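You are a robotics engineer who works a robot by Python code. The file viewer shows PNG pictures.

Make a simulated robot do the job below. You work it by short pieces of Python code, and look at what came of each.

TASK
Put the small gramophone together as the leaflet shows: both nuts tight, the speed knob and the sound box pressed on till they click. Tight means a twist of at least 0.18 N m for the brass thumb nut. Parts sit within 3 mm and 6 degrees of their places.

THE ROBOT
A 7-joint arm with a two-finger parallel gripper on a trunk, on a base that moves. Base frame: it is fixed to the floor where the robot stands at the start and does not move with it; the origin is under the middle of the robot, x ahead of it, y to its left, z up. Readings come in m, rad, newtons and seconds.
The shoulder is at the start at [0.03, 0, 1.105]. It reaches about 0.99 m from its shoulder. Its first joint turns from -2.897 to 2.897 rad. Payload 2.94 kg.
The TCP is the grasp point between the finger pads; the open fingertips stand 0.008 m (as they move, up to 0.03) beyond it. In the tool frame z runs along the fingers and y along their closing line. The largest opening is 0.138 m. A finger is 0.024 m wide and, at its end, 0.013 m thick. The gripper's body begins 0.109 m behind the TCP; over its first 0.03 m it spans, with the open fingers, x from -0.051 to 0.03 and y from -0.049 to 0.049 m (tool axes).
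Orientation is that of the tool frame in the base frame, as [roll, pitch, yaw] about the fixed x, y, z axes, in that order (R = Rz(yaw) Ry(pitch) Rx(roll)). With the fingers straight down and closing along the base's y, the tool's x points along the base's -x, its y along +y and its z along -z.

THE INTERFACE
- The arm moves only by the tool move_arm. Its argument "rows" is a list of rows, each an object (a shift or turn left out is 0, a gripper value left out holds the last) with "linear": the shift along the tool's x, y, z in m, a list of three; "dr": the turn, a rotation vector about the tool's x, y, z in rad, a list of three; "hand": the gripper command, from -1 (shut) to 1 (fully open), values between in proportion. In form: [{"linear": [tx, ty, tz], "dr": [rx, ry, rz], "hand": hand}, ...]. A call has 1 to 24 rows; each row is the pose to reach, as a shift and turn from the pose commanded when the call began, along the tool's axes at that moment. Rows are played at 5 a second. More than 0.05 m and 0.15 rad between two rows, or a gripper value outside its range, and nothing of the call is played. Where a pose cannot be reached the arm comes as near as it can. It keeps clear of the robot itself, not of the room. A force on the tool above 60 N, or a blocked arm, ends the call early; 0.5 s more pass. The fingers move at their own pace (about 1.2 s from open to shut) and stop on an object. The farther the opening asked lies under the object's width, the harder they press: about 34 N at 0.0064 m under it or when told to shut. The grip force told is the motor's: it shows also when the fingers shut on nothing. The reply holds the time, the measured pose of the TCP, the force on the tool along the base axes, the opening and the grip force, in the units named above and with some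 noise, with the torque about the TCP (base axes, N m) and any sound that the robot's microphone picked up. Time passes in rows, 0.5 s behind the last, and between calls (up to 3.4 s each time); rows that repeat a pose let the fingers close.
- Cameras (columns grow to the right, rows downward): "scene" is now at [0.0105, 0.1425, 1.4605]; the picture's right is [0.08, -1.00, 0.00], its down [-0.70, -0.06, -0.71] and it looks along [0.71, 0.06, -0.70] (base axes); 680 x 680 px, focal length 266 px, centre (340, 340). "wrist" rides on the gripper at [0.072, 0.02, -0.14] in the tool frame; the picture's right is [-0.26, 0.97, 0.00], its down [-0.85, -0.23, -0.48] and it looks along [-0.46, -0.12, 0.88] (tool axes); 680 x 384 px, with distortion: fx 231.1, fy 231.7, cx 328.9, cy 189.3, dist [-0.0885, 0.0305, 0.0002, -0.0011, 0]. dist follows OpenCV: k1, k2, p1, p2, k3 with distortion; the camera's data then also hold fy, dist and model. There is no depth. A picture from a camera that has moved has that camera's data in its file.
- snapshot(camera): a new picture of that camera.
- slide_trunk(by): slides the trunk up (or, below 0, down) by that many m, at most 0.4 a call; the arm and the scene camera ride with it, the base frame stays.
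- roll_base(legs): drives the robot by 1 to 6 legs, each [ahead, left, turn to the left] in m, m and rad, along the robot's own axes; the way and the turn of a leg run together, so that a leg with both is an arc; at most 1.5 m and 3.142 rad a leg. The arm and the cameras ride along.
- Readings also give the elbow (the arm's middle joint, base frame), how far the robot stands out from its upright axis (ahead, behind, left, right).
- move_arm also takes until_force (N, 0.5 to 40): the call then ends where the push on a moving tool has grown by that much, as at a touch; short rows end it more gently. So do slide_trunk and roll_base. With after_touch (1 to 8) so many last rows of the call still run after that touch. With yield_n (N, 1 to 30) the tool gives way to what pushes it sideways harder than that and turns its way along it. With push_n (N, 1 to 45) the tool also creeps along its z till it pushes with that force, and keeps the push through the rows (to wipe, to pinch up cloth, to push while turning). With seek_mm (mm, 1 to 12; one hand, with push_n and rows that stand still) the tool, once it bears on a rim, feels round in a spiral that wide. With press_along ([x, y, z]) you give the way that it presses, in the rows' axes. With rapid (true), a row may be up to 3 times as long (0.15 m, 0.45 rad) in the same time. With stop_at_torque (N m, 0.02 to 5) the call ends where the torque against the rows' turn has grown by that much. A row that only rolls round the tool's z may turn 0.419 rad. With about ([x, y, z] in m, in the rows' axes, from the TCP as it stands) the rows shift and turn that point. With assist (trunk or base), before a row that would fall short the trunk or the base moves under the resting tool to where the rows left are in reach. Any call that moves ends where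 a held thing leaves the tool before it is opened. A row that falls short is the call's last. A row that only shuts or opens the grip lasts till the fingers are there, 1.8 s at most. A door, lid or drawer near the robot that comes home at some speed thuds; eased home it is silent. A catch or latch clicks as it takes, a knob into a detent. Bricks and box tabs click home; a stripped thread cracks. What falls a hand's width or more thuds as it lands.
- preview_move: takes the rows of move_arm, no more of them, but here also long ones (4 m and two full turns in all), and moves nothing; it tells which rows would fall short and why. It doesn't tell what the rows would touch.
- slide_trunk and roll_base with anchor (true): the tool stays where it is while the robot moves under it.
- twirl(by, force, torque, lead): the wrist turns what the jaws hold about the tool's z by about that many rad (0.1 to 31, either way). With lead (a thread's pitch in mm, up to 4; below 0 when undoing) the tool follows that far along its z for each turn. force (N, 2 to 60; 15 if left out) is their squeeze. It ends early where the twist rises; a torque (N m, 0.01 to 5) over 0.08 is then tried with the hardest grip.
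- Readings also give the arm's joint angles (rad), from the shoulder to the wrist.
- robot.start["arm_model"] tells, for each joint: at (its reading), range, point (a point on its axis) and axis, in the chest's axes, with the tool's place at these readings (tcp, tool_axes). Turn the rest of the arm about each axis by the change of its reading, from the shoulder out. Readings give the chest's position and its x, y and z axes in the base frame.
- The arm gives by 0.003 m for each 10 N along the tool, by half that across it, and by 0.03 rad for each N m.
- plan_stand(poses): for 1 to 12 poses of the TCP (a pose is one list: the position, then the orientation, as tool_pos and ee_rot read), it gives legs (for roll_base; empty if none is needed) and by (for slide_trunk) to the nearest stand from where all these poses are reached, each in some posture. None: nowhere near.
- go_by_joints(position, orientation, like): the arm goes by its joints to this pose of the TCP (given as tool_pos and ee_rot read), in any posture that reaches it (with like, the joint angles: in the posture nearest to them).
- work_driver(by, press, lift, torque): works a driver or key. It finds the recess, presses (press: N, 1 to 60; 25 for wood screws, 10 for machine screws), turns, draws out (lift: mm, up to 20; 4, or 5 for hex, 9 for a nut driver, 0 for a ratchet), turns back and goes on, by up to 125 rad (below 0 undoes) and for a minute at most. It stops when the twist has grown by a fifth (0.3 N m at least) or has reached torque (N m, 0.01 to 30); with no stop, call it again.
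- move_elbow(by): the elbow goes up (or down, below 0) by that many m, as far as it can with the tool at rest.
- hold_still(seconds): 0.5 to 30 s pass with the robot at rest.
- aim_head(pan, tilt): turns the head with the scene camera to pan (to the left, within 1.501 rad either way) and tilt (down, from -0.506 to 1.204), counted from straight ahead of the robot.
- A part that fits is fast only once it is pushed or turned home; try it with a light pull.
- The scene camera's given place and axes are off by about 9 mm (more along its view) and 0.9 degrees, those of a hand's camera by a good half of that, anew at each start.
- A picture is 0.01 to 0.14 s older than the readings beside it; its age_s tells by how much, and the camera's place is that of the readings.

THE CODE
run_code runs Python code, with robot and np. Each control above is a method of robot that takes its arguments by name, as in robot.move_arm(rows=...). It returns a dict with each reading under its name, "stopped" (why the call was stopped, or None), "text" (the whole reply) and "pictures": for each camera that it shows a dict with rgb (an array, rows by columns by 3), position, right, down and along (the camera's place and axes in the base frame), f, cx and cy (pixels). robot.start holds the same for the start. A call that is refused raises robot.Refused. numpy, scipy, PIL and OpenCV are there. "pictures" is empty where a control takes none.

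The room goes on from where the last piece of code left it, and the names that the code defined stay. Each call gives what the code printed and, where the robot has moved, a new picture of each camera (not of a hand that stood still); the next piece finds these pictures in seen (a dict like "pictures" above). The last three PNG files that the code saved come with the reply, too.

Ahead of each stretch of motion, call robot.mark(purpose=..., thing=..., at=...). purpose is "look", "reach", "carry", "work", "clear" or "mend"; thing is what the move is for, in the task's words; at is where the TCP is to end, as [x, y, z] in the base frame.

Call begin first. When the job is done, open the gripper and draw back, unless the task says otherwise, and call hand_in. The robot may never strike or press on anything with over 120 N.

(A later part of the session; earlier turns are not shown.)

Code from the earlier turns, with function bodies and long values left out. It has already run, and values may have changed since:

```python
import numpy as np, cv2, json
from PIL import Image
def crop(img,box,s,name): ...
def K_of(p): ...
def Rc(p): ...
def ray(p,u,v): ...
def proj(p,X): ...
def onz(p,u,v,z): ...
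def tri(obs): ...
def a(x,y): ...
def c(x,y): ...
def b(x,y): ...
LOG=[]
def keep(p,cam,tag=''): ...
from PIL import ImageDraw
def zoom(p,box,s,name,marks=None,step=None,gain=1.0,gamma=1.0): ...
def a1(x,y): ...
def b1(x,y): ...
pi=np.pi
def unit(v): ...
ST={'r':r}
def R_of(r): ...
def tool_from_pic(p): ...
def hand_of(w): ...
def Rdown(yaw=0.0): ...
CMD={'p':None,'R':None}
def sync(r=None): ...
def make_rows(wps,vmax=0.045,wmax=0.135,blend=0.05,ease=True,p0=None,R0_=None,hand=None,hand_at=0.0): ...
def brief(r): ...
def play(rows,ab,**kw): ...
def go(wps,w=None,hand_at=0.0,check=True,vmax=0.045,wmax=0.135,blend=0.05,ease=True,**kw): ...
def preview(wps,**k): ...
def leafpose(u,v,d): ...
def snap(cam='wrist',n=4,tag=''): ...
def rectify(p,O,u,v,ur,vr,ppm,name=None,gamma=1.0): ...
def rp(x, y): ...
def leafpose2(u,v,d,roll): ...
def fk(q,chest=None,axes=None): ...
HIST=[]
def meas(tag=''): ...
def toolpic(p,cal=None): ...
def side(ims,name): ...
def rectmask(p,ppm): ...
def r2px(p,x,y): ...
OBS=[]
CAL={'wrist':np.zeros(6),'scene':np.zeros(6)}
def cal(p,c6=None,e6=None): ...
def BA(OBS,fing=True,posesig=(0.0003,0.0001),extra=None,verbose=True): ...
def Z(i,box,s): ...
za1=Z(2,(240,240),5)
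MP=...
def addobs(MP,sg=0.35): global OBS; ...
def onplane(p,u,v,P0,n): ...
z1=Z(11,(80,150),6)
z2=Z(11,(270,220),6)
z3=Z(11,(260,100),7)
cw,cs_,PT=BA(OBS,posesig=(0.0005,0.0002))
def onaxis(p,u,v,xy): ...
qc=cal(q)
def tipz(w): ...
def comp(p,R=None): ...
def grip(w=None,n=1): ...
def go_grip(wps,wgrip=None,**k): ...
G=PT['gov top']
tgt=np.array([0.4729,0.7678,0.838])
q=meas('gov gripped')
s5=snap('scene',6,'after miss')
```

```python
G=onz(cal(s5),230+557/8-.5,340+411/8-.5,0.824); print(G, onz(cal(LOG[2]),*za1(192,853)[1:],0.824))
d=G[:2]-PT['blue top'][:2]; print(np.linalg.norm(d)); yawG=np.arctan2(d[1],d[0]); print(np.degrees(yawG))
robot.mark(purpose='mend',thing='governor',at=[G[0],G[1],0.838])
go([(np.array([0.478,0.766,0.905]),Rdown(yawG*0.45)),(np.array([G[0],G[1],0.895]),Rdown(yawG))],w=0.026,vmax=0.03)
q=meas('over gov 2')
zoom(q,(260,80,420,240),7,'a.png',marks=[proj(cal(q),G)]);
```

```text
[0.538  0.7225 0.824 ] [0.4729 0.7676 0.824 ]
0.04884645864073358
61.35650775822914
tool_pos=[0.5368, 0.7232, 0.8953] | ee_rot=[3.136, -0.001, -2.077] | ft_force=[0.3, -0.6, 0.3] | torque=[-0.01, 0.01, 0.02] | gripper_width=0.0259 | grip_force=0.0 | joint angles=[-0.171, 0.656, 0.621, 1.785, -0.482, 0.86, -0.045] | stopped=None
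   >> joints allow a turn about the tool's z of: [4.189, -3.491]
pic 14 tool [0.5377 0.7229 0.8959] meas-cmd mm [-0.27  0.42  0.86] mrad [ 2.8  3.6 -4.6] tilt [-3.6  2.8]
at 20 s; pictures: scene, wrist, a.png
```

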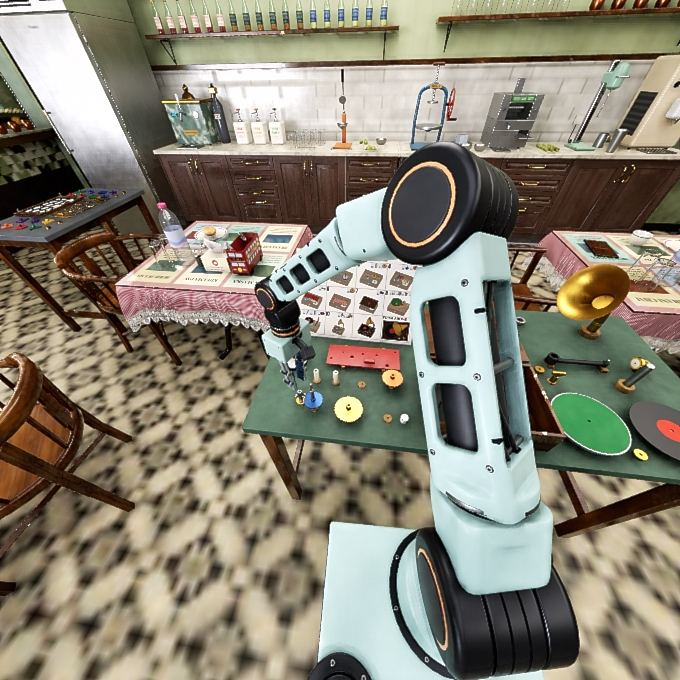

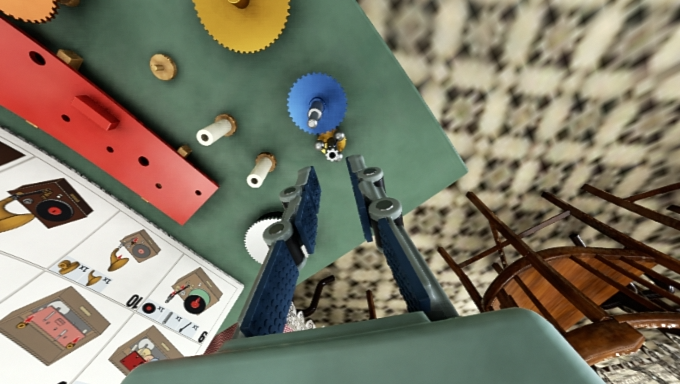

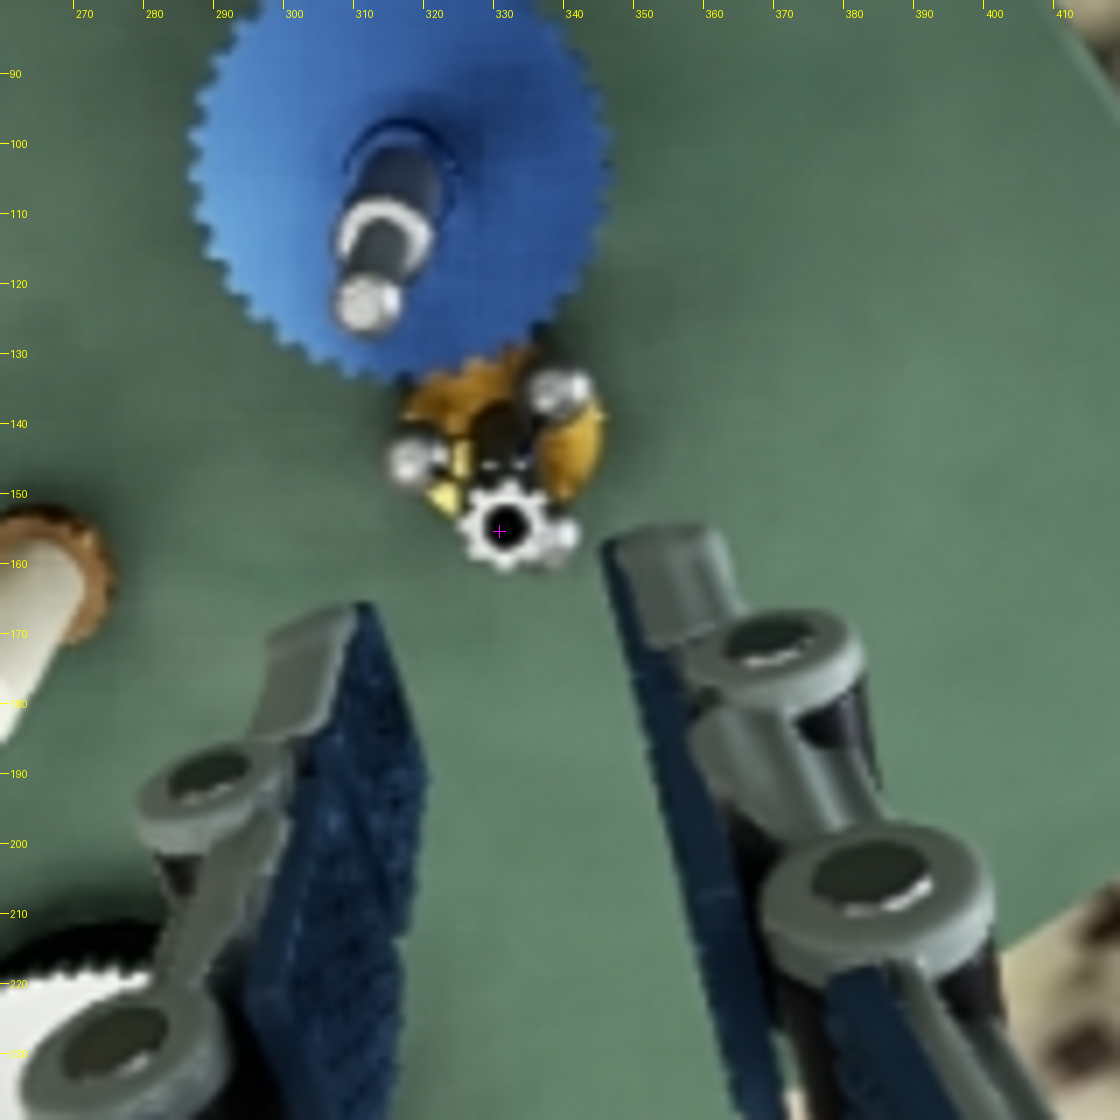

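```python
def montage(p,pts,name,h=12,s=10,cols=6,gain=1.0,gamma=1.0):
    """crops round the predicted pixels; the cross (centre of each tile) is the prediction"""
    pc=cal(p);tiles=[];out={}
    for k,X in pts.items():
        if (np.array(X)-pc['position'])@pc['along']<0.02: continue
        u,v=proj(pc,X)[0]
        if not(0<u<p['rgb'].shape[1] and 0<v<p['rgb'].shape[0]): continue
        n=2*h*s;M=np.array([[1/s,0,u-h+.5/s],[0,1/s,v-h+.5/s]])
        t=cv2.warpAffine(p['rgb'],M,(n,n),flags=cv2.INTER_CUBIC|cv2.WARP_INVERSE_MAP)
        t=np.clip(255*gain*(t/255.)**gamma,0,255).astype(np.uint8)
        im=Image.fromarray(t);d=ImageDraw.Draw(im);c=n/2-.5
        d.line([c-4,c,c+4,c],fill=(255,0,255));d.line([c,c-4,c,c+4],fill=(255,0,255));d.text((3,3),k,fill=(255,255,0));d.rectangle([0,0,n-1,n-1],outline=(255,255,255))
        i=len(tiles);out[k]=(u-h-(i%cols)*2*h,v-h-(i//cols)*2*h);tiles.append(im)
    n=2*h*s;o=Image.new('RGB',(n*min(cols,len(tiles)),n*((len(tiles)-1)//cols+1)))
    for i,t in enumerate(tiles): o.paste(t,((i%cols)*n,(i//cols)*n))
    o.save(name)
    return lambda k,x,y:(p['id'],out[k][0]+(x+.5)/s,out[k][1]+(y+.5)/s)
mg=montage(q,{k:PT[k] for k in MP if k not in('gov top',)},'a.png')
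```

```text
at 20 s; pictures: a.png
```

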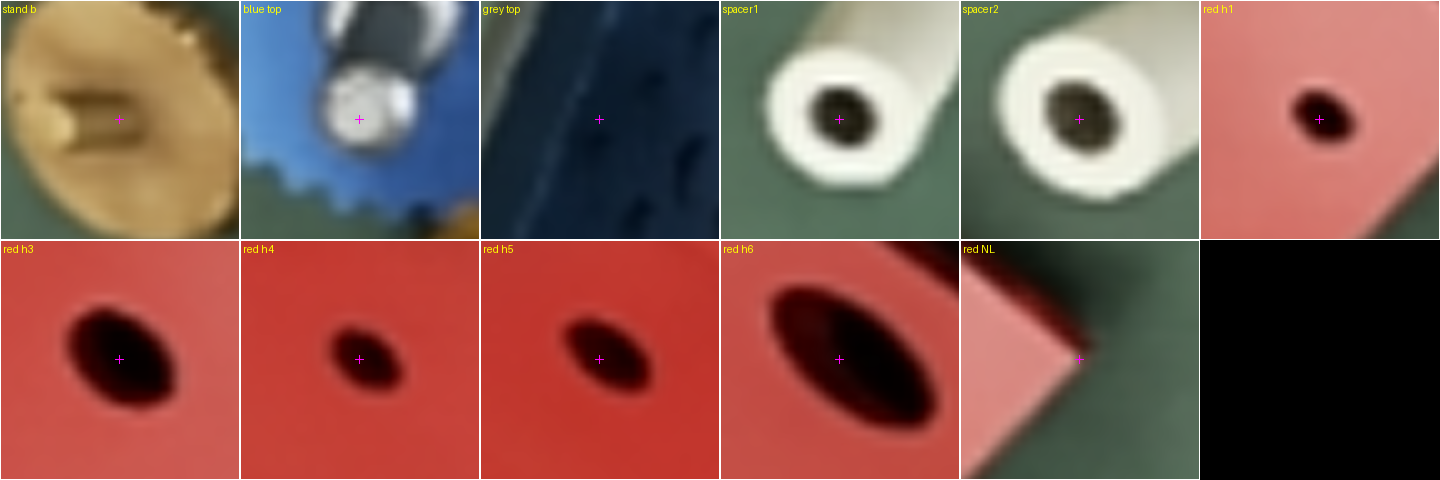

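```python
for k,(x,y) in {'spacer1':(843,117),'spacer2':(1082,117),'red h1':(1323,116),'red h3':(121,358),'red h4':(367,359),'red h5':(608,355),'red h6':(852,358)}.items(): MP[k].append(mg(k,x,y))
addobs(MP)
cw,cs_,PT=BA(OBS,posesig=(0.0005,0.0002),verbose=True); CAL['wrist']=cw;CAL['scene']=cs_
G=onz(cal(q),331.7,154.7,PT['gov top'][2]);print(G)
tgt=np.array([G[0],G[1],0.839])
go([comp(tgt,Rdown(yawG))],vmax=0.02,w=0.021)
q=meas('gov round')
zoom(q,(280,120,390,230),9,'a.png',marks=[proj(cal(q),G),proj(cal(toolpic(q)),[0,0,q['tp'][2]-G[2]])]);
```

```text
wrist [-6.68  1.11 -2.4  -3.37 -3.81 -3.74] +- [1.04 0.6  0.73 0.41 0.46 0.35]
scene [-13.72  -9.91   8.37   7.62  -0.44  -4.9 ] +- [3.8  2.98 1.78 2.68 3.36 1.68]
  pic 0 17 rms 0.58 [-0.05 -0.05  0.02 -0.01  0.   -0.01]
  pic 1 11 rms 0.41 [-0.13  0.01  0.12  0.01  0.04 -0.  ]
  pic 2 17 rms 0.46 [ 0.03  0.04 -0.01  0.01 -0.    0.  ]
  pic 3 105 rms 0.31 [ 0.73  0.29  0.27  0.11 -0.16 -0.02]
  pic 4 46 rms 0.15 [ 0.05 -0.01  0.44  0.03 -0.08  0.21]
  pic 6 79 rms 0.15 [-0.09 -0.24  0.09 -0.14 -0.01 -0.05]
  pic 8 87 rms 0.15 [-0.03  0.01 -0.22  0.    0.1  -0.26]
  pic 10 73 rms 0.27 [-0.51  0.03 -1.27  0.05  0.45  0.08]
  pic 11 9 rms 0.31 [ 0.09 -0.   -0.04 -0.08 -0.1   0.  ]
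  pic 14 7 rms 0.15 [-0.02 -0.06 -0.06 -0.01  0.03 -0.02]
cam in tool [ 0.0778  0.0181 -0.1415] finger res [[-1.2, -0.7], [0.9, -0.7], [-0.5, -0.4], [0.8, -0.3]]
[0.537  0.7223 0.8243]
tool_pos=[0.5348, 0.7232, 0.8381] | ee_rot=[-3.134, -0.003, -2.069] | ft_force=[-1.0, 0.7, -0.2] | torque=[0.02, 0.0, -0.02] | gripper_width=0.0208 | grip_force=0.0 | joint angles=[-0.234, 0.75, 0.543, 1.806, -0.56, 0.744, 0.012] | stopped=None
   >> joints allow a turn about the tool's z of: [4.189, -3.491]
pic 15 tool [0.5365 0.7215 0.8381] meas-cmd mm [-0.77 -0.39 -0.03] mrad [-3.2  1.2 -0.3] tilt [ 2.4 -6. ]
at 21 s; pictures: scene, wrist, a.png
```

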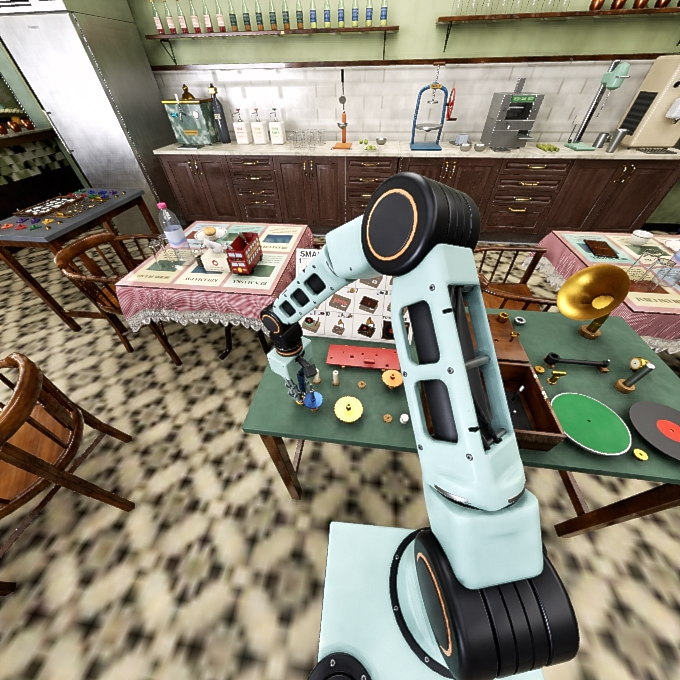

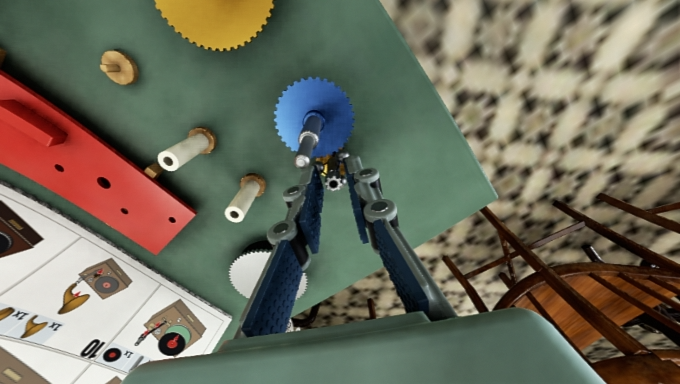

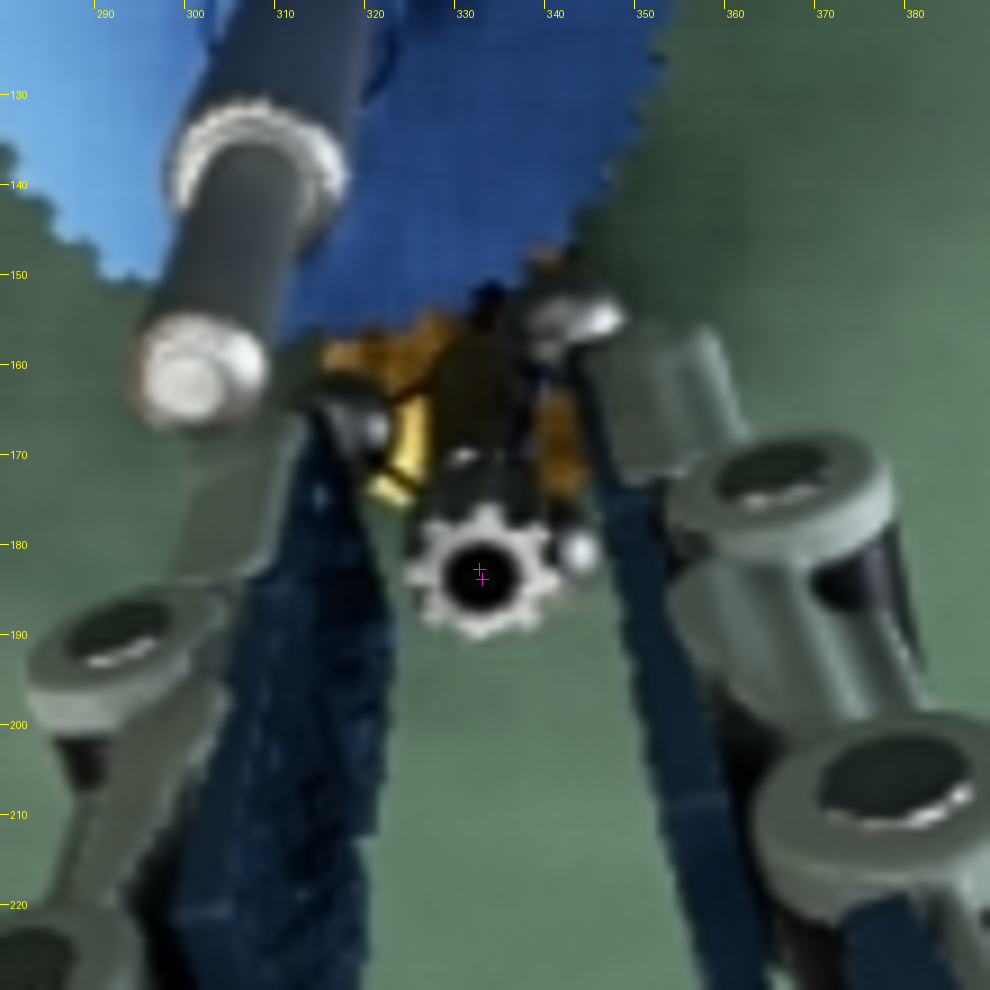

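```python
r=robot.move_arm(rows=[{'hand':hand_of(0.0145)},{'hand':hand_of(0.0105)},{'hand':hand_of(0.0105)}]);ST['r']=r;brief(r)
q=meas('gov gripped 2')
zoom(q,(280,120,390,230),9,'a.png',marks=[proj(cal(toolpic(q)),[0,0,q['tp'][2]-G[2]])]);
```

```text
tool_pos=[0.5349, 0.7233, 0.8385] | ee_rot=[-3.134, -0.003, -2.069] | ft_force=[-0.8, -0.1, -0.1] | torque=[0.01, 0.03, 0.04] | gripper_width=0.0106 | grip_force=2.0 | joint angles=[-0.234, 0.749, 0.543, 1.806, -0.56, 0.744, 0.012] | stopped=None
   >> mean force: [0.29, -0.1, -0.46]
   >> joints allow a turn about the tool's z of: [4.189, -3.491]
pic 16 tool [0.5365 0.7216 0.8384] meas-cmd mm [-0.76 -0.3   0.27] mrad [-3.3  1.1 -0.3] tilt [ 2.5 -6.1]
at 22 s; pictures: scene, wrist, a.png
```

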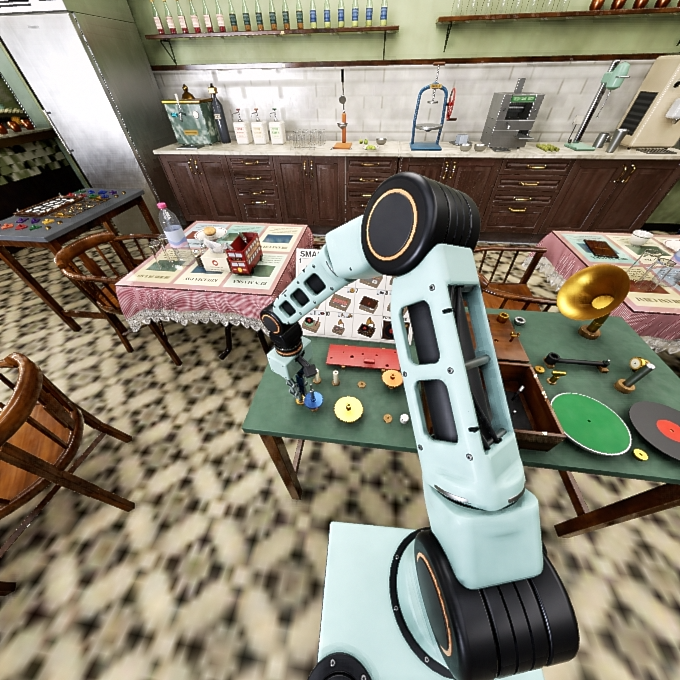

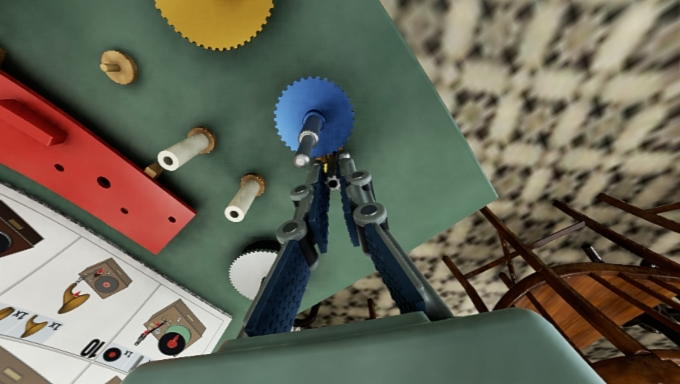

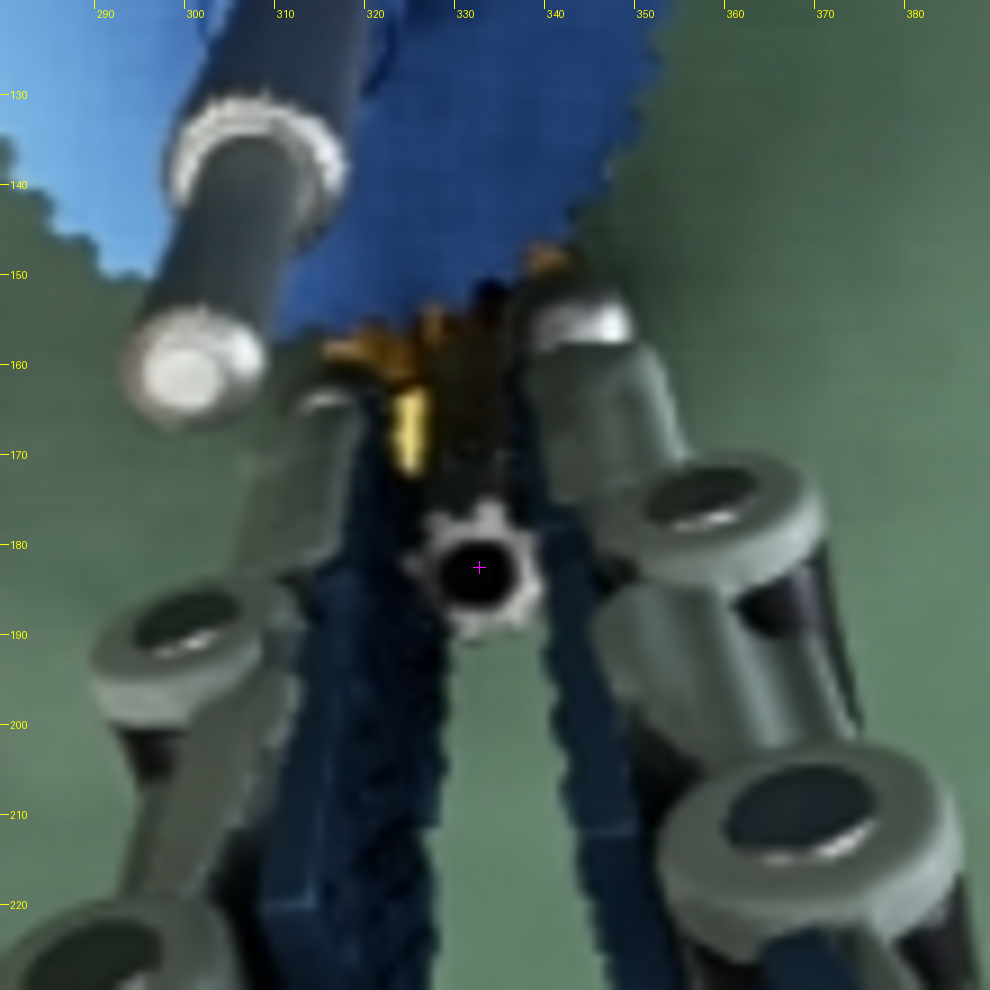

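```python
r=grip(0.0088,2)
q=meas('gov gripped 3')
zoom(q,(280,120,390,230),9,'a.png',marks=[proj(cal(toolpic(q)),[0,0,q['tp'][2]-G[2]])]);
```

```text
tool_pos=[0.5349, 0.7233, 0.8384] | ee_rot=[-3.134, -0.003, -2.069] | ft_force=[0.0, 0.2, -0.5] | torque=[0.03, -0.02, 0.0] | gripper_width=0.0106 | grip_force=17.4 | joint angles=[-0.234, 0.749, 0.543, 1.806, -0.56, 0.744, 0.012] | stopped=None
   >> mean force: [-0.06, -0.28, 0.09]
   >> joints allow a turn about the tool's z of: [4.189, -3.491]
pic 17 tool [0.5365 0.7216 0.8384] meas-cmd mm [-0.74 -0.32  0.27] mrad [-3.4  0.9 -0.3] tilt [ 2.7 -6.2]
at 23 s; pictures: scene, wrist, a.png
```

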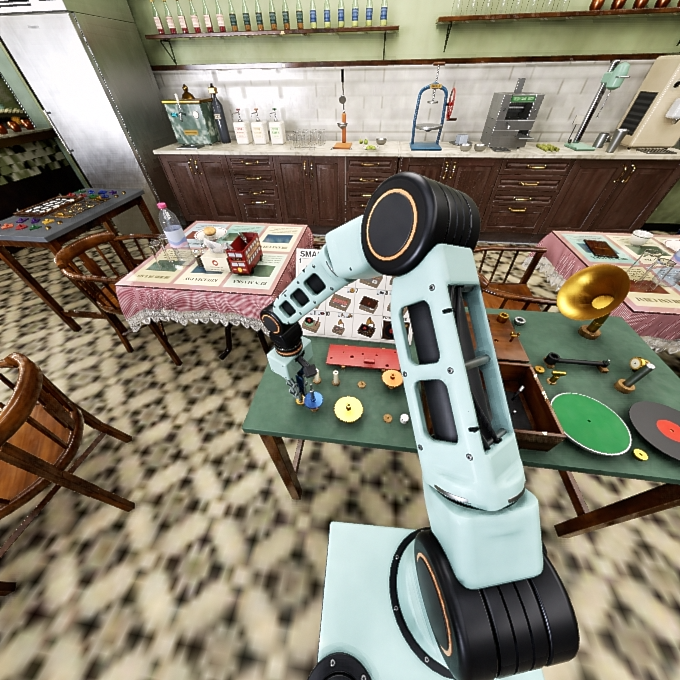

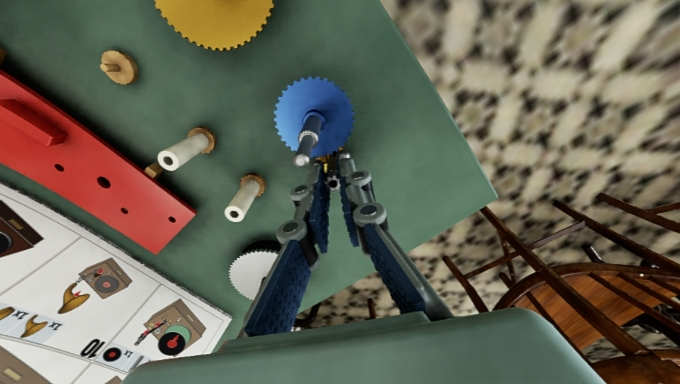

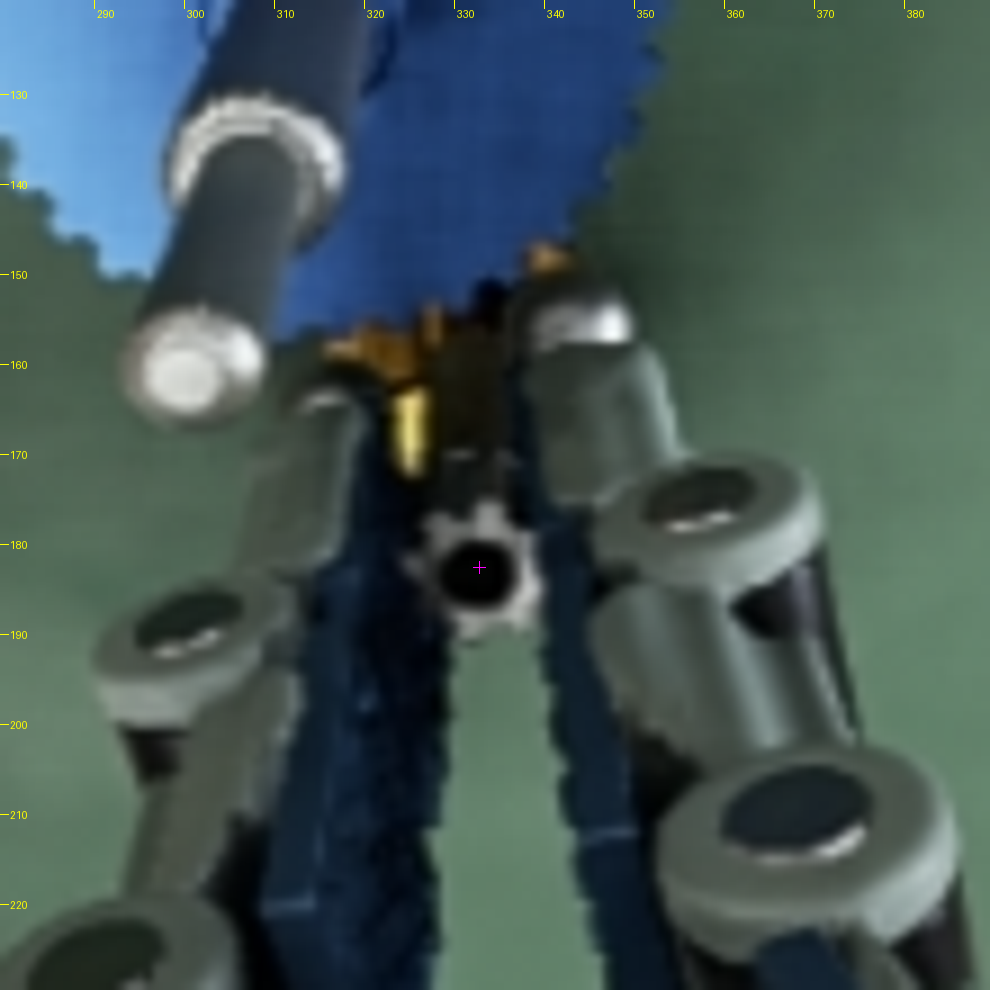

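```python
qG=q
A=zoom(LOG[1],(260,120,420,250),5,None,gamma=0.7);B=zoom(LOG[3],(70,120,240,250),5,None,gamma=0.7)
side([A,B],'a.png')
A=zoom(LOG[0],(270,320,390,400),7,None,gamma=0.7);B=zoom(LOG[9],(415,350,570,455),5.5,None,gamma=0.7)
side([A,B],'b.png'); print([ (i,p['cam'],p['tag']) for i,p in enumerate(LOG)])
zoom(LOG[10],(0,60,200,260),5,'c.png',gamma=0.7);
```

```text
[(0, 'scene', 'start'), (1, 'wrist', 'start'), (2, 'scene', 'stand1'), (3, 'wrist', 'stand1'), (4, 'wrist', 'leafA'), (5, 'scene', 'leafA'), (6, 'wrist', 'leafB'), (7, 'scene', 'leafB'), (8, 'wrist', 'leafC'), (9, 'scene', 'leafC'), (10, 'wrist', 'way gov'), (11, 'wrist', 'over gov'), (12, 'wrist', 'gov gripped'), (13, 'scene', 'after miss'), (14, 'wrist', 'over gov 2'), (15, 'wrist', 'gov round'), (16, 'wrist', 'gov gripped 2'), (17, 'wrist', 'gov gripped 3')]
at 23 s; pictures: a.png, b.png, c.png
```

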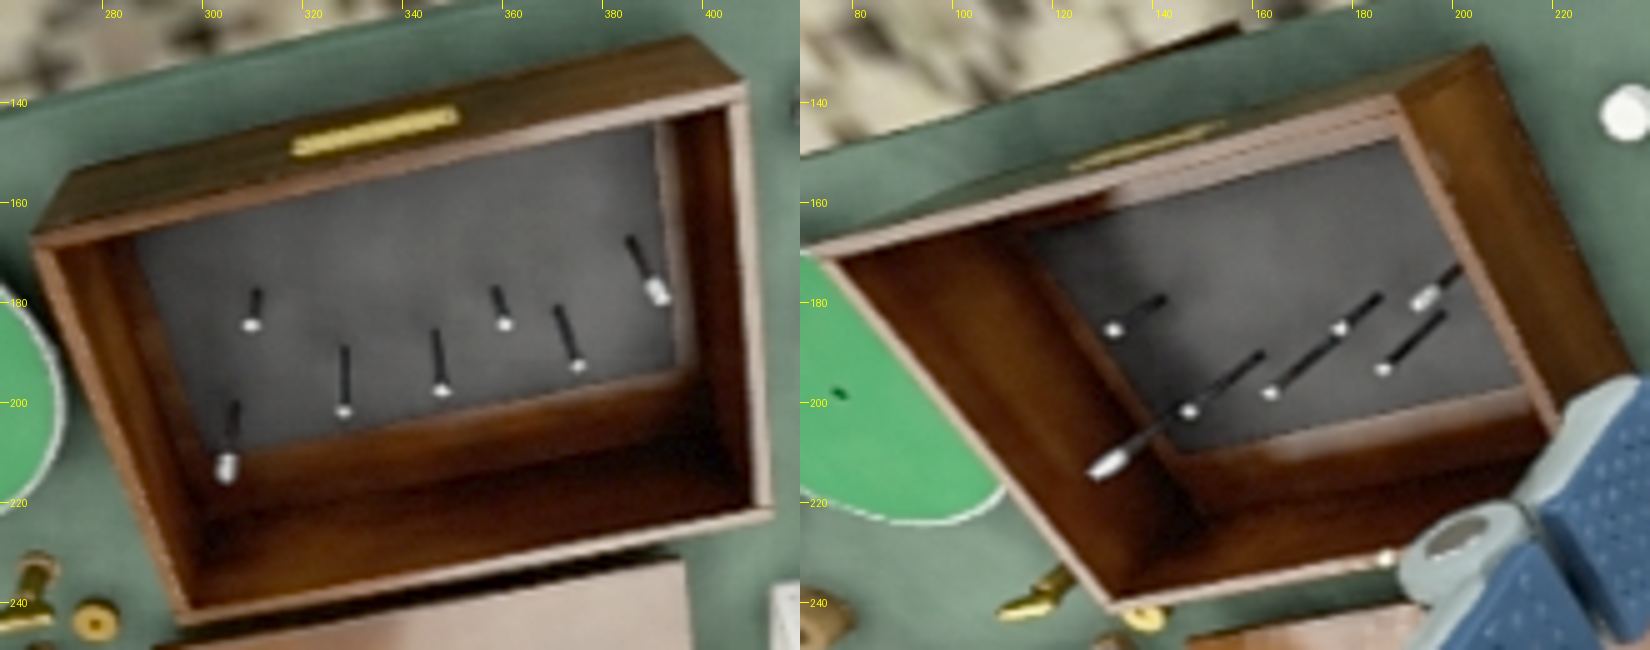

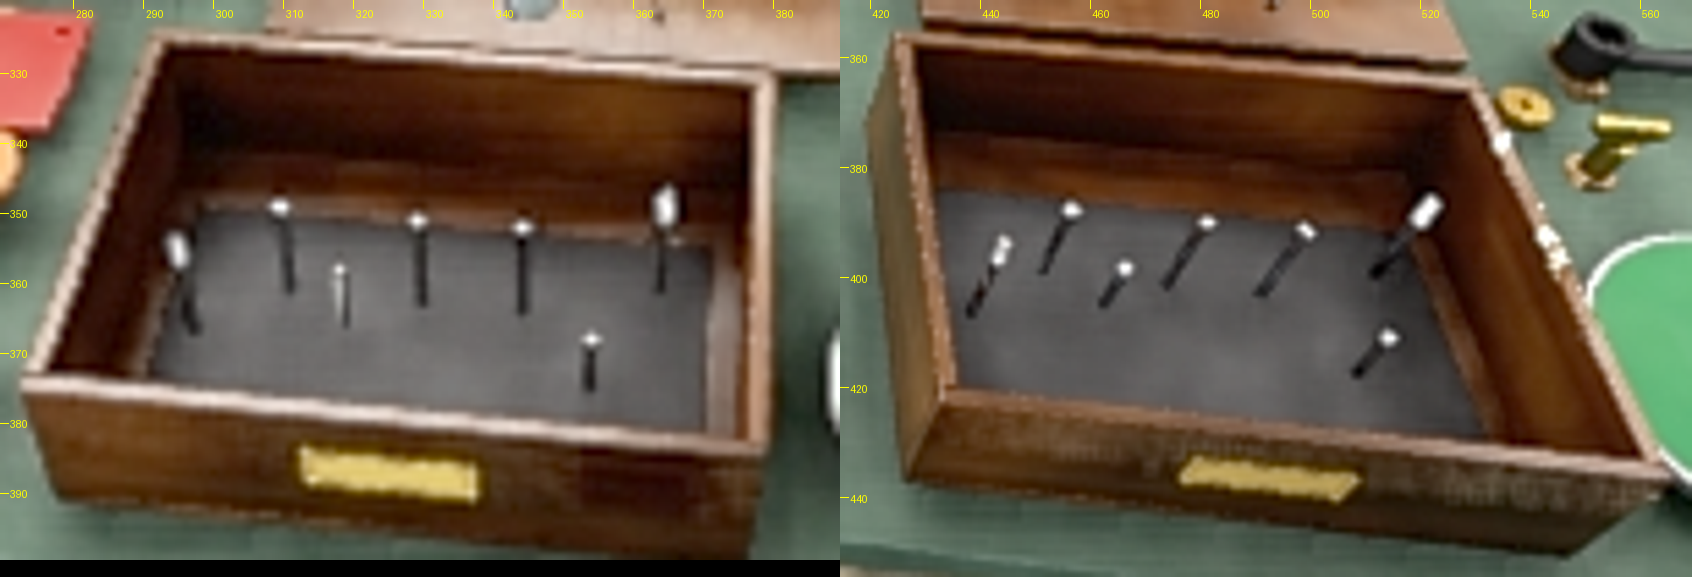

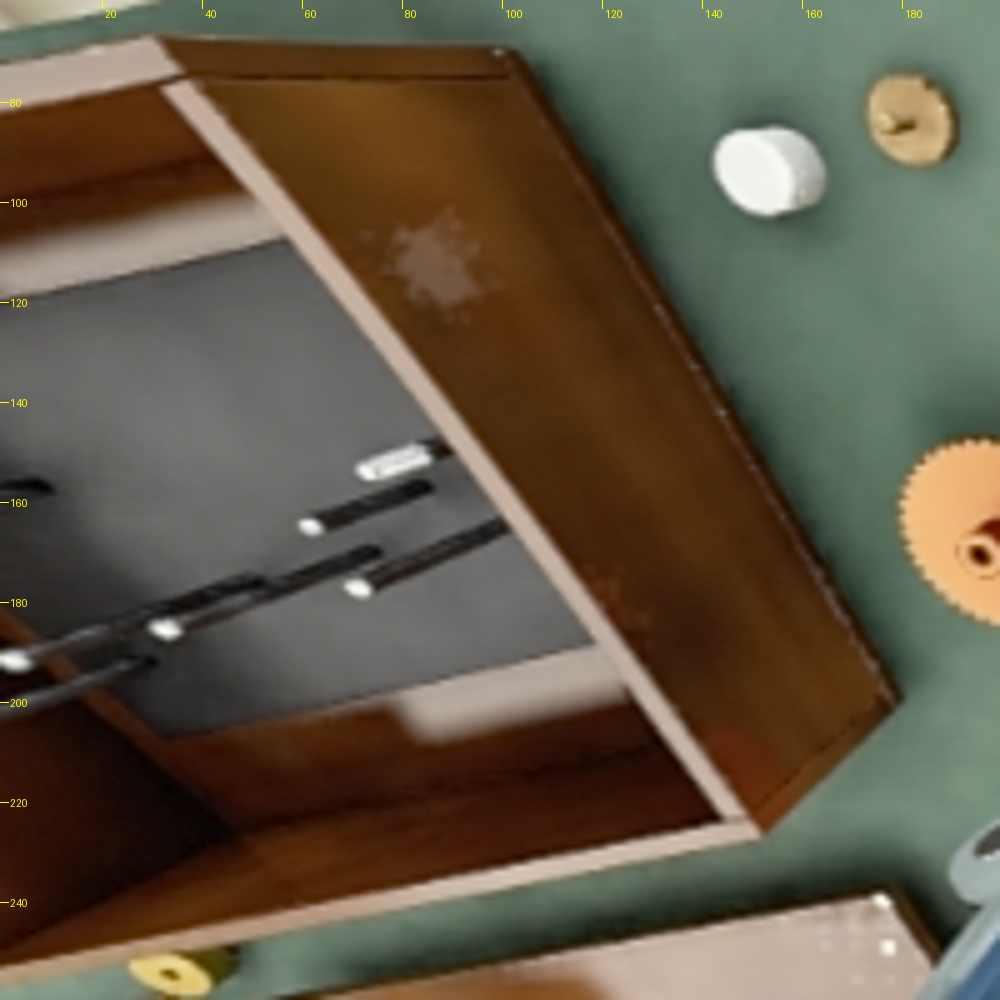

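```python
A=Z(1,(260,120),5);B=Z(3,(70-160,120),5);C=Z(0,(270,320),7);D=Z(9,(415-840/5.5,350),5.5);E=Z(10,(0,60),5)
MP.update({'p1':[A(662,299),B(1418,305),C(175,238),D(1004,243),E(365,471)],
'p2':[A(578,365),B(1383,369),C(279,207),D(1072,209),E(358,588)],
'p3':[A(505,324),B(1340,328),C(339,269),D(1125,268),E(311,526)],
'p4':[A(442,390),B(1270,392),C(417,220),D(1207,221),E(166,629)],
'p5':[A(344,411),B(1189,411),C(522,227),D(1305,230),E(14,660)],
'p6':[A(251,324),B(1114,329),C(591,339),D(1388,338)],
'p7':[A(226,476),B(1095,474),C(668,190),D(1433,201)],
'p3b':[A(495,290),B(1379,297),C(346,324),D(1104,305),E(426,487)],
'p4b':[A(435,332),C(421,304),D(1167,287),E(373,552)],
'cNL':[A(745,80),B(1393,95),C(20,380),E(158,36)],
'cFL':[A(773,517),C(153,33),D(895,33),E(765,833)],
'cFR':[A(183,626),B(1110,612),C(775,72),D(1477,78)],
'cNR':[A(30,237),C(768,452),D(1668,475)],
'cNLb':[A(692,34),B(1484,44),C(58,497),E(513,48),D(905,480)],
})
addobs(MP)
cw,cs_,PT=BA(OBS,posesig=(0.0005,0.0002),verbose=True); CAL['wrist']=cw;CAL['scene']=cs_
for k in MP:
    if k[0] in 'pc': print(k,PT[k])
```

```text
wrist [-6.63  0.96 -2.43 -3.29 -3.74 -3.8 ] +- [1.01 0.61 0.75 0.42 0.46 0.35]
scene [-11.76 -10.93   8.55   8.69   1.15  -5.3 ] +- [3.3  1.97 1.33 1.85 2.76 0.97]
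  pic 0 31 rms 0.67 [-0.22  0.2  -0.    0.04  0.04 -0.01]
  pic 1 25 rms 0.47 [-0.26  0.09  0.01  0.04  0.09  0.03]
  pic 2 17 rms 0.46 [ 0.06 -0.09  0.03 -0.02 -0.01  0.01]
  pic 3 116 rms 0.33 [ 0.72  0.37  0.48  0.14 -0.22  0.  ]
  pic 4 46 rms 0.15 [ 0.06 -0.04  0.44  0.01 -0.09  0.2 ]
  pic 6 79 rms 0.15 [-0.09 -0.26  0.08 -0.16 -0.   -0.05]
  pic 8 87 rms 0.15 [-0.04 -0.01 -0.24 -0.01  0.12 -0.26]
  pic 9 13 rms 0.41 [ 0.13 -0.11 -0.02 -0.02 -0.03  0.  ]
  pic 10 83 rms 0.28 [-0.32 -0.04 -1.19  0.06  0.46  0.03]
  pic 11 9 rms 0.32 [ 0.11 -0.01 -0.02 -0.08 -0.13  0.  ]
  pic 14 7 rms 0.15 [-0.02 -0.06 -0.06 -0.01  0.02 -0.02]
cam in tool [ 0.0778  0.0182 -0.1416] finger res [[-1.3, -0.7], [0.9, -0.7], [-0.6, -0.5], [0.8, -0.4]]
p1 [0.5381 0.3258 0.8578]
p2 [0.5664 0.285  0.8497]
p3 [0.5488 0.257  0.8275]
p4 [0.5635 0.2216 0.8493]
p5 [0.5619 0.175  0.8496]
p6 [0.5186 0.1415 0.8267]
p7 [0.578  0.1124 0.8587]
p3b [0.5491 0.2562 0.7917]
p4b [0.5633 0.2219 0.7926]
cNL [0.4487 0.3706 0.8623]
cFL [0.6669 0.3625 0.8623]
cFR [0.6559 0.0638 0.8637]
cNR [0.4386 0.0711 0.8616]
cNLb [0.4488 0.3701 0.7835]
at 23 s; pictures: none, as the robot has not moved
```

```python
ZT=0.778
p2=PT['p2']
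robot.mark(purpose='carry',thing='governor',at=[p2[0],p2[1],0.853])
here=CMD['p']
go([(np.array([here[0]+0.002,here[1]+0.003,0.985]),Rdown(yawG),0.04),(np.array([p2[0],p2[1]+0.02,0.975]),Rdown(0),0.05),(np.array([p2[0],p2[1],0.932]),Rdown(0))],vmax=0.045)
q=meas('gov hover')
mg=montage(q,{k:PT[k] for k in('p1','p2','p3','p4','p5','p6','p7','p3b','p4b','cFL','cNL','cNR')},'b.png',gamma=0.8)
def circ(C,r,n=(0,0,1),N=60):
    n=unit(n);a_=unit(np.cross(n,[1,0,0]) if abs(n[0])<.9 else np.cross(n,[0,1,0]));b_=np.cross(n,a_);t=np.linspace(0,2*pi,N)
    return np.array(C)+r*(np.cos(t)[:,None]*a_+np.sin(t)[:,None]*b_)
tpc=cal(toolpic(q))
zoom(q,(280,100,390,210),9,'a.png',gamma=0.7,marks=[proj(cal(q),p2),proj(tpc,[0,0,0.0141]),proj(tpc,circ([0,0,0.058],0.015))]);
```

```text
tool_pos=[0.5646, 0.287, 0.9322] | ee_rot=[-3.14, 0.001, 3.14] | ft_force=[-0.4, -0.2, -0.3] | torque=[-0.02, 0.0, -0.03] | gripper_width=0.0106 | grip_force=17.3 | joint angles=[0.588, 0.415, 0.321, 1.946, -0.178, 0.806, -0.164] | stopped=None
   >> joints allow a turn about the tool's z of: [4.189, -3.491]
pic 18 tool [0.5664 0.2857 0.9316] meas-cmd mm [ 0.    0.68 -0.45] mrad [-0.9 -0.5 -1.2] tilt [ 0.5 -0.9]
at 27 s; pictures: scene, wrist, b.png, a.png
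```

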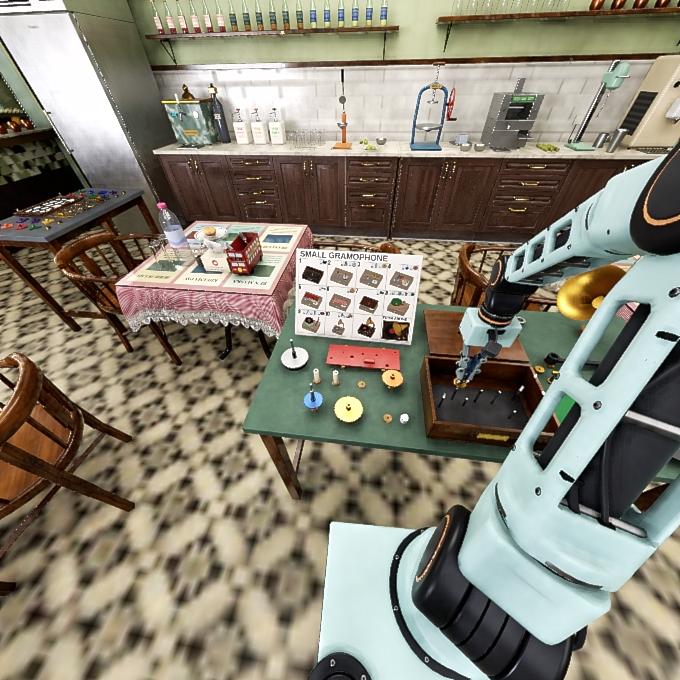

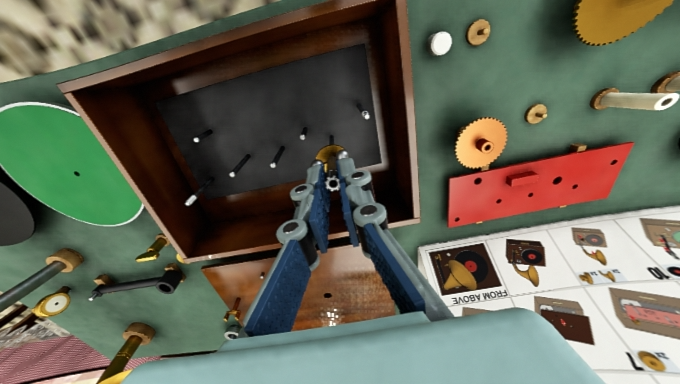

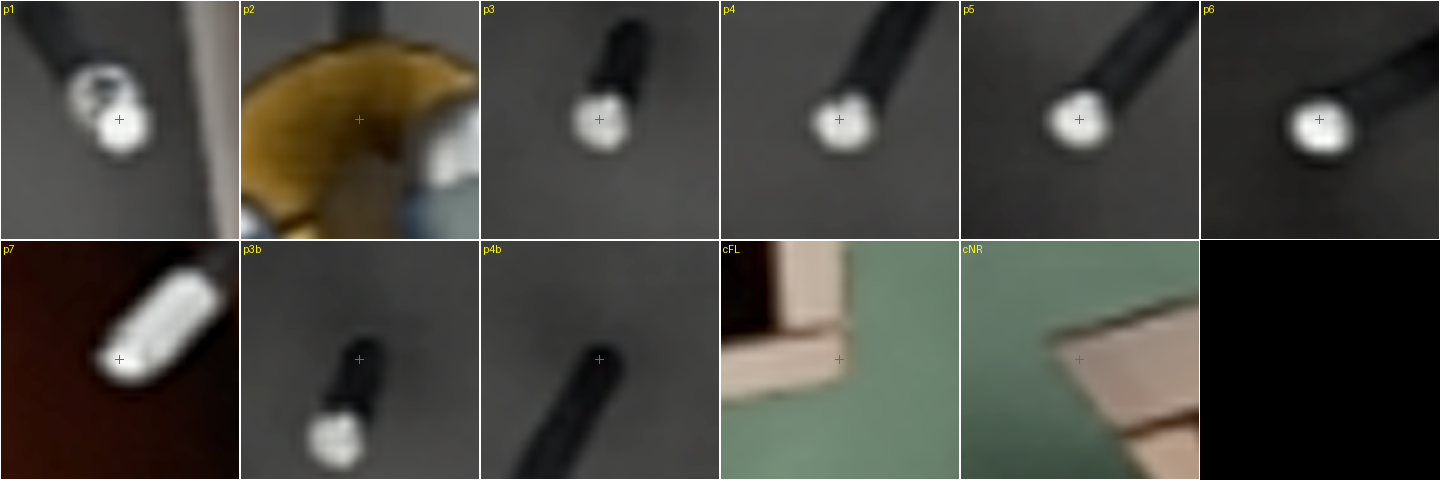

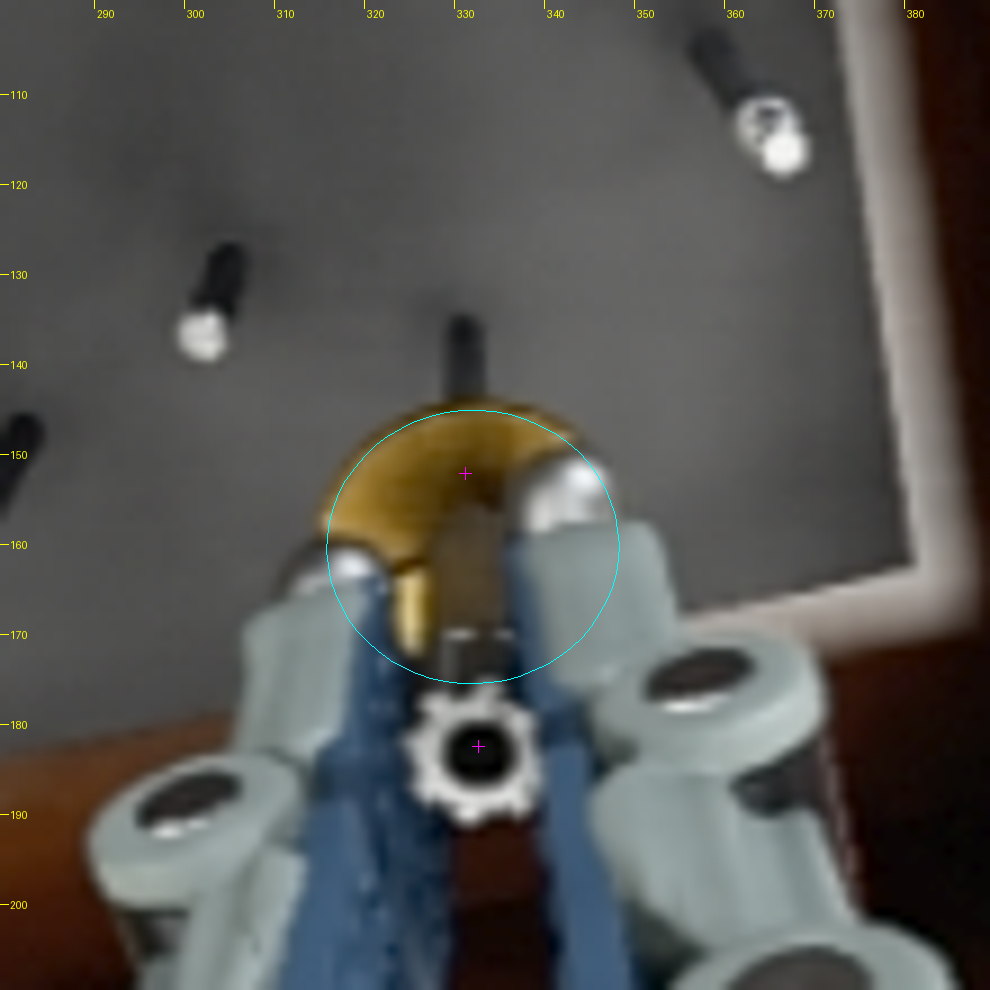

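```python
for k,(x,y) in {'p1':(123,128),'p3':(601,122),'p4':(844,123),'p5':(1079,120),'p6':(1321,127),'p7':(126,360),'p3b':(366,357),'p4b':(602,365)}.items(): MP[k].append(mg(k,x,y))
for k in ('cFL','cNR','cNL','cFR','cNLb'): MP.pop(k+'_',None)
addobs(MP)
cw,cs_,PT=BA(OBS,posesig=(0.0005,0.0002),verbose=False); CAL['wrist']=cw;CAL['scene']=cs_
for k in MP:
    if k[0] in 'p': print(k,PT[k])
print('p2 base',onz(cal(q),331,136.6,0.792))
p2=PT['p2']; xy=(p2[:2]+onz(cal(q),331,136.6,0.792)[:2])/2-[0.0007,0]
go([comp([xy[0],xy[1],0.915],Rdown(0))],vmax=0.012)
q=meas('gov at tip'); print('want',xy)
```

```text
p1 [0.5384 0.3258 0.8579]
p2 [0.5666 0.285  0.8496]
p3 [0.5489 0.257  0.8273]
p4 [0.5637 0.2218 0.8494]
p5 [0.562  0.1748 0.8494]
p6 [0.5192 0.1411 0.8263]
p7 [0.5783 0.1125 0.8582]
p3b [0.549  0.2567 0.7918]
p4b [0.5637 0.2218 0.7927]
p2 base [0.5669 0.285  0.792 ]
tool_pos=[0.5644, 0.2846, 0.9153] | ee_rot=[-3.14, 0.001, 3.14] | ft_force=[0.1, 0.0, 0.2] | torque=[0.01, -0.02, -0.02] | gripper_width=0.0106 | grip_force=17.7 | joint angles=[0.581, 0.442, 0.311, 1.958, -0.192, 0.768, -0.155] | stopped=None
   >> joints allow a turn about the tool's z of: [4.189, -3.491]
pic 19 tool [0.5642 0.2853 0.9162] meas-cmd mm [-1.82  1.    0.77] mrad [-0.8  0.6 -2.4] tilt [-1.1  0. ]
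want [0.566 0.285]
at 27 s; pictures: scene, wrist
```

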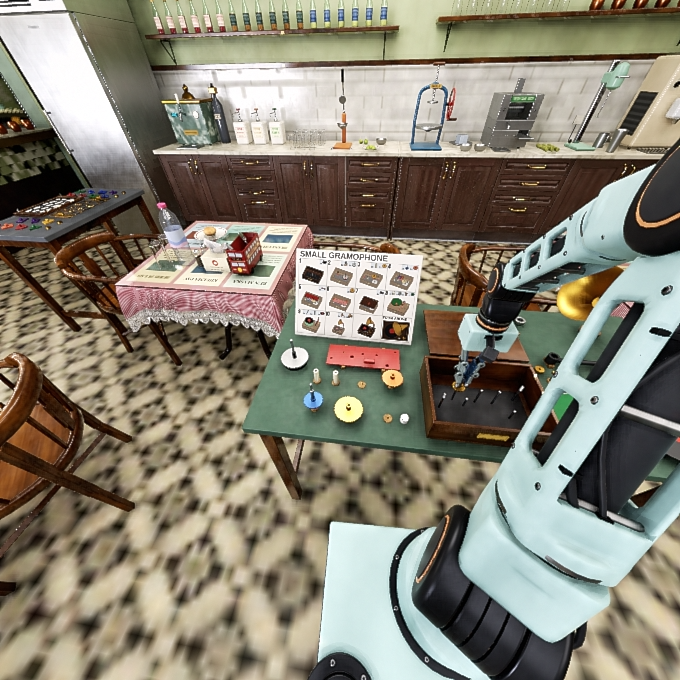

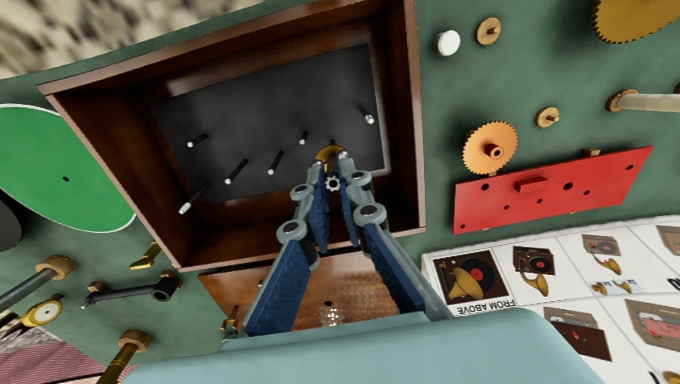

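```python
mg=montage(q,{k:PT[k] for k in('p1','p3','p4','p5','p6','p7','red h3','red h4','red h5','red h7','orange hub')},'b.png',gamma=0.8)
print(ST['r']['text']); print(fk(ST['r']['joint angles'])[0][-1])
for i in range(3):
    p=robot.snapshot(camera='wrist')['pictures']['wrist'];print(tool_from_pic(p)[0],p['age_s'])
```

```text
t: 27.4
tool_pos: [0.5644, 0.2846, 0.9153]
ee_rot: [-3.14, 0.001, 3.14]
ft_force: [0.1, 0.0, 0.2]
torque: [0.01, -0.02, -0.02]
gripper_width: 0.0106
grip_force: 17.7
joint angles: [0.581, 0.442, 0.311, 1.958, -0.192, 0.768, -0.155]
elbow: [0.3032, 0.3331, 1.4159]
joints allow a turn about the tool's z of: [4.189, -3.491]
trunk travel left (down, up): [-0.325, 0.129]
robot x, y, heading: [0.1116, 0.422, 0.005]
stands out: [0.503, 0.283, 0.283, 0.283]
chest position: [0.1132, 0.4261, 1.104]
chest axes: [[1.0, 0.0031, 0.0], [-0.0031, 1.0, 0.0001], [0.0, -0.0001, 1.0]]
head pan, tilt: [0.082, 0.777]
[0.566  0.2857 0.9154]
[0.5642 0.2853 0.9162] 0.051
[0.5642 0.2853 0.9162] 0.051
[0.5642 0.2853 0.9162] 0.051
at 27 s; pictures: b.png
```

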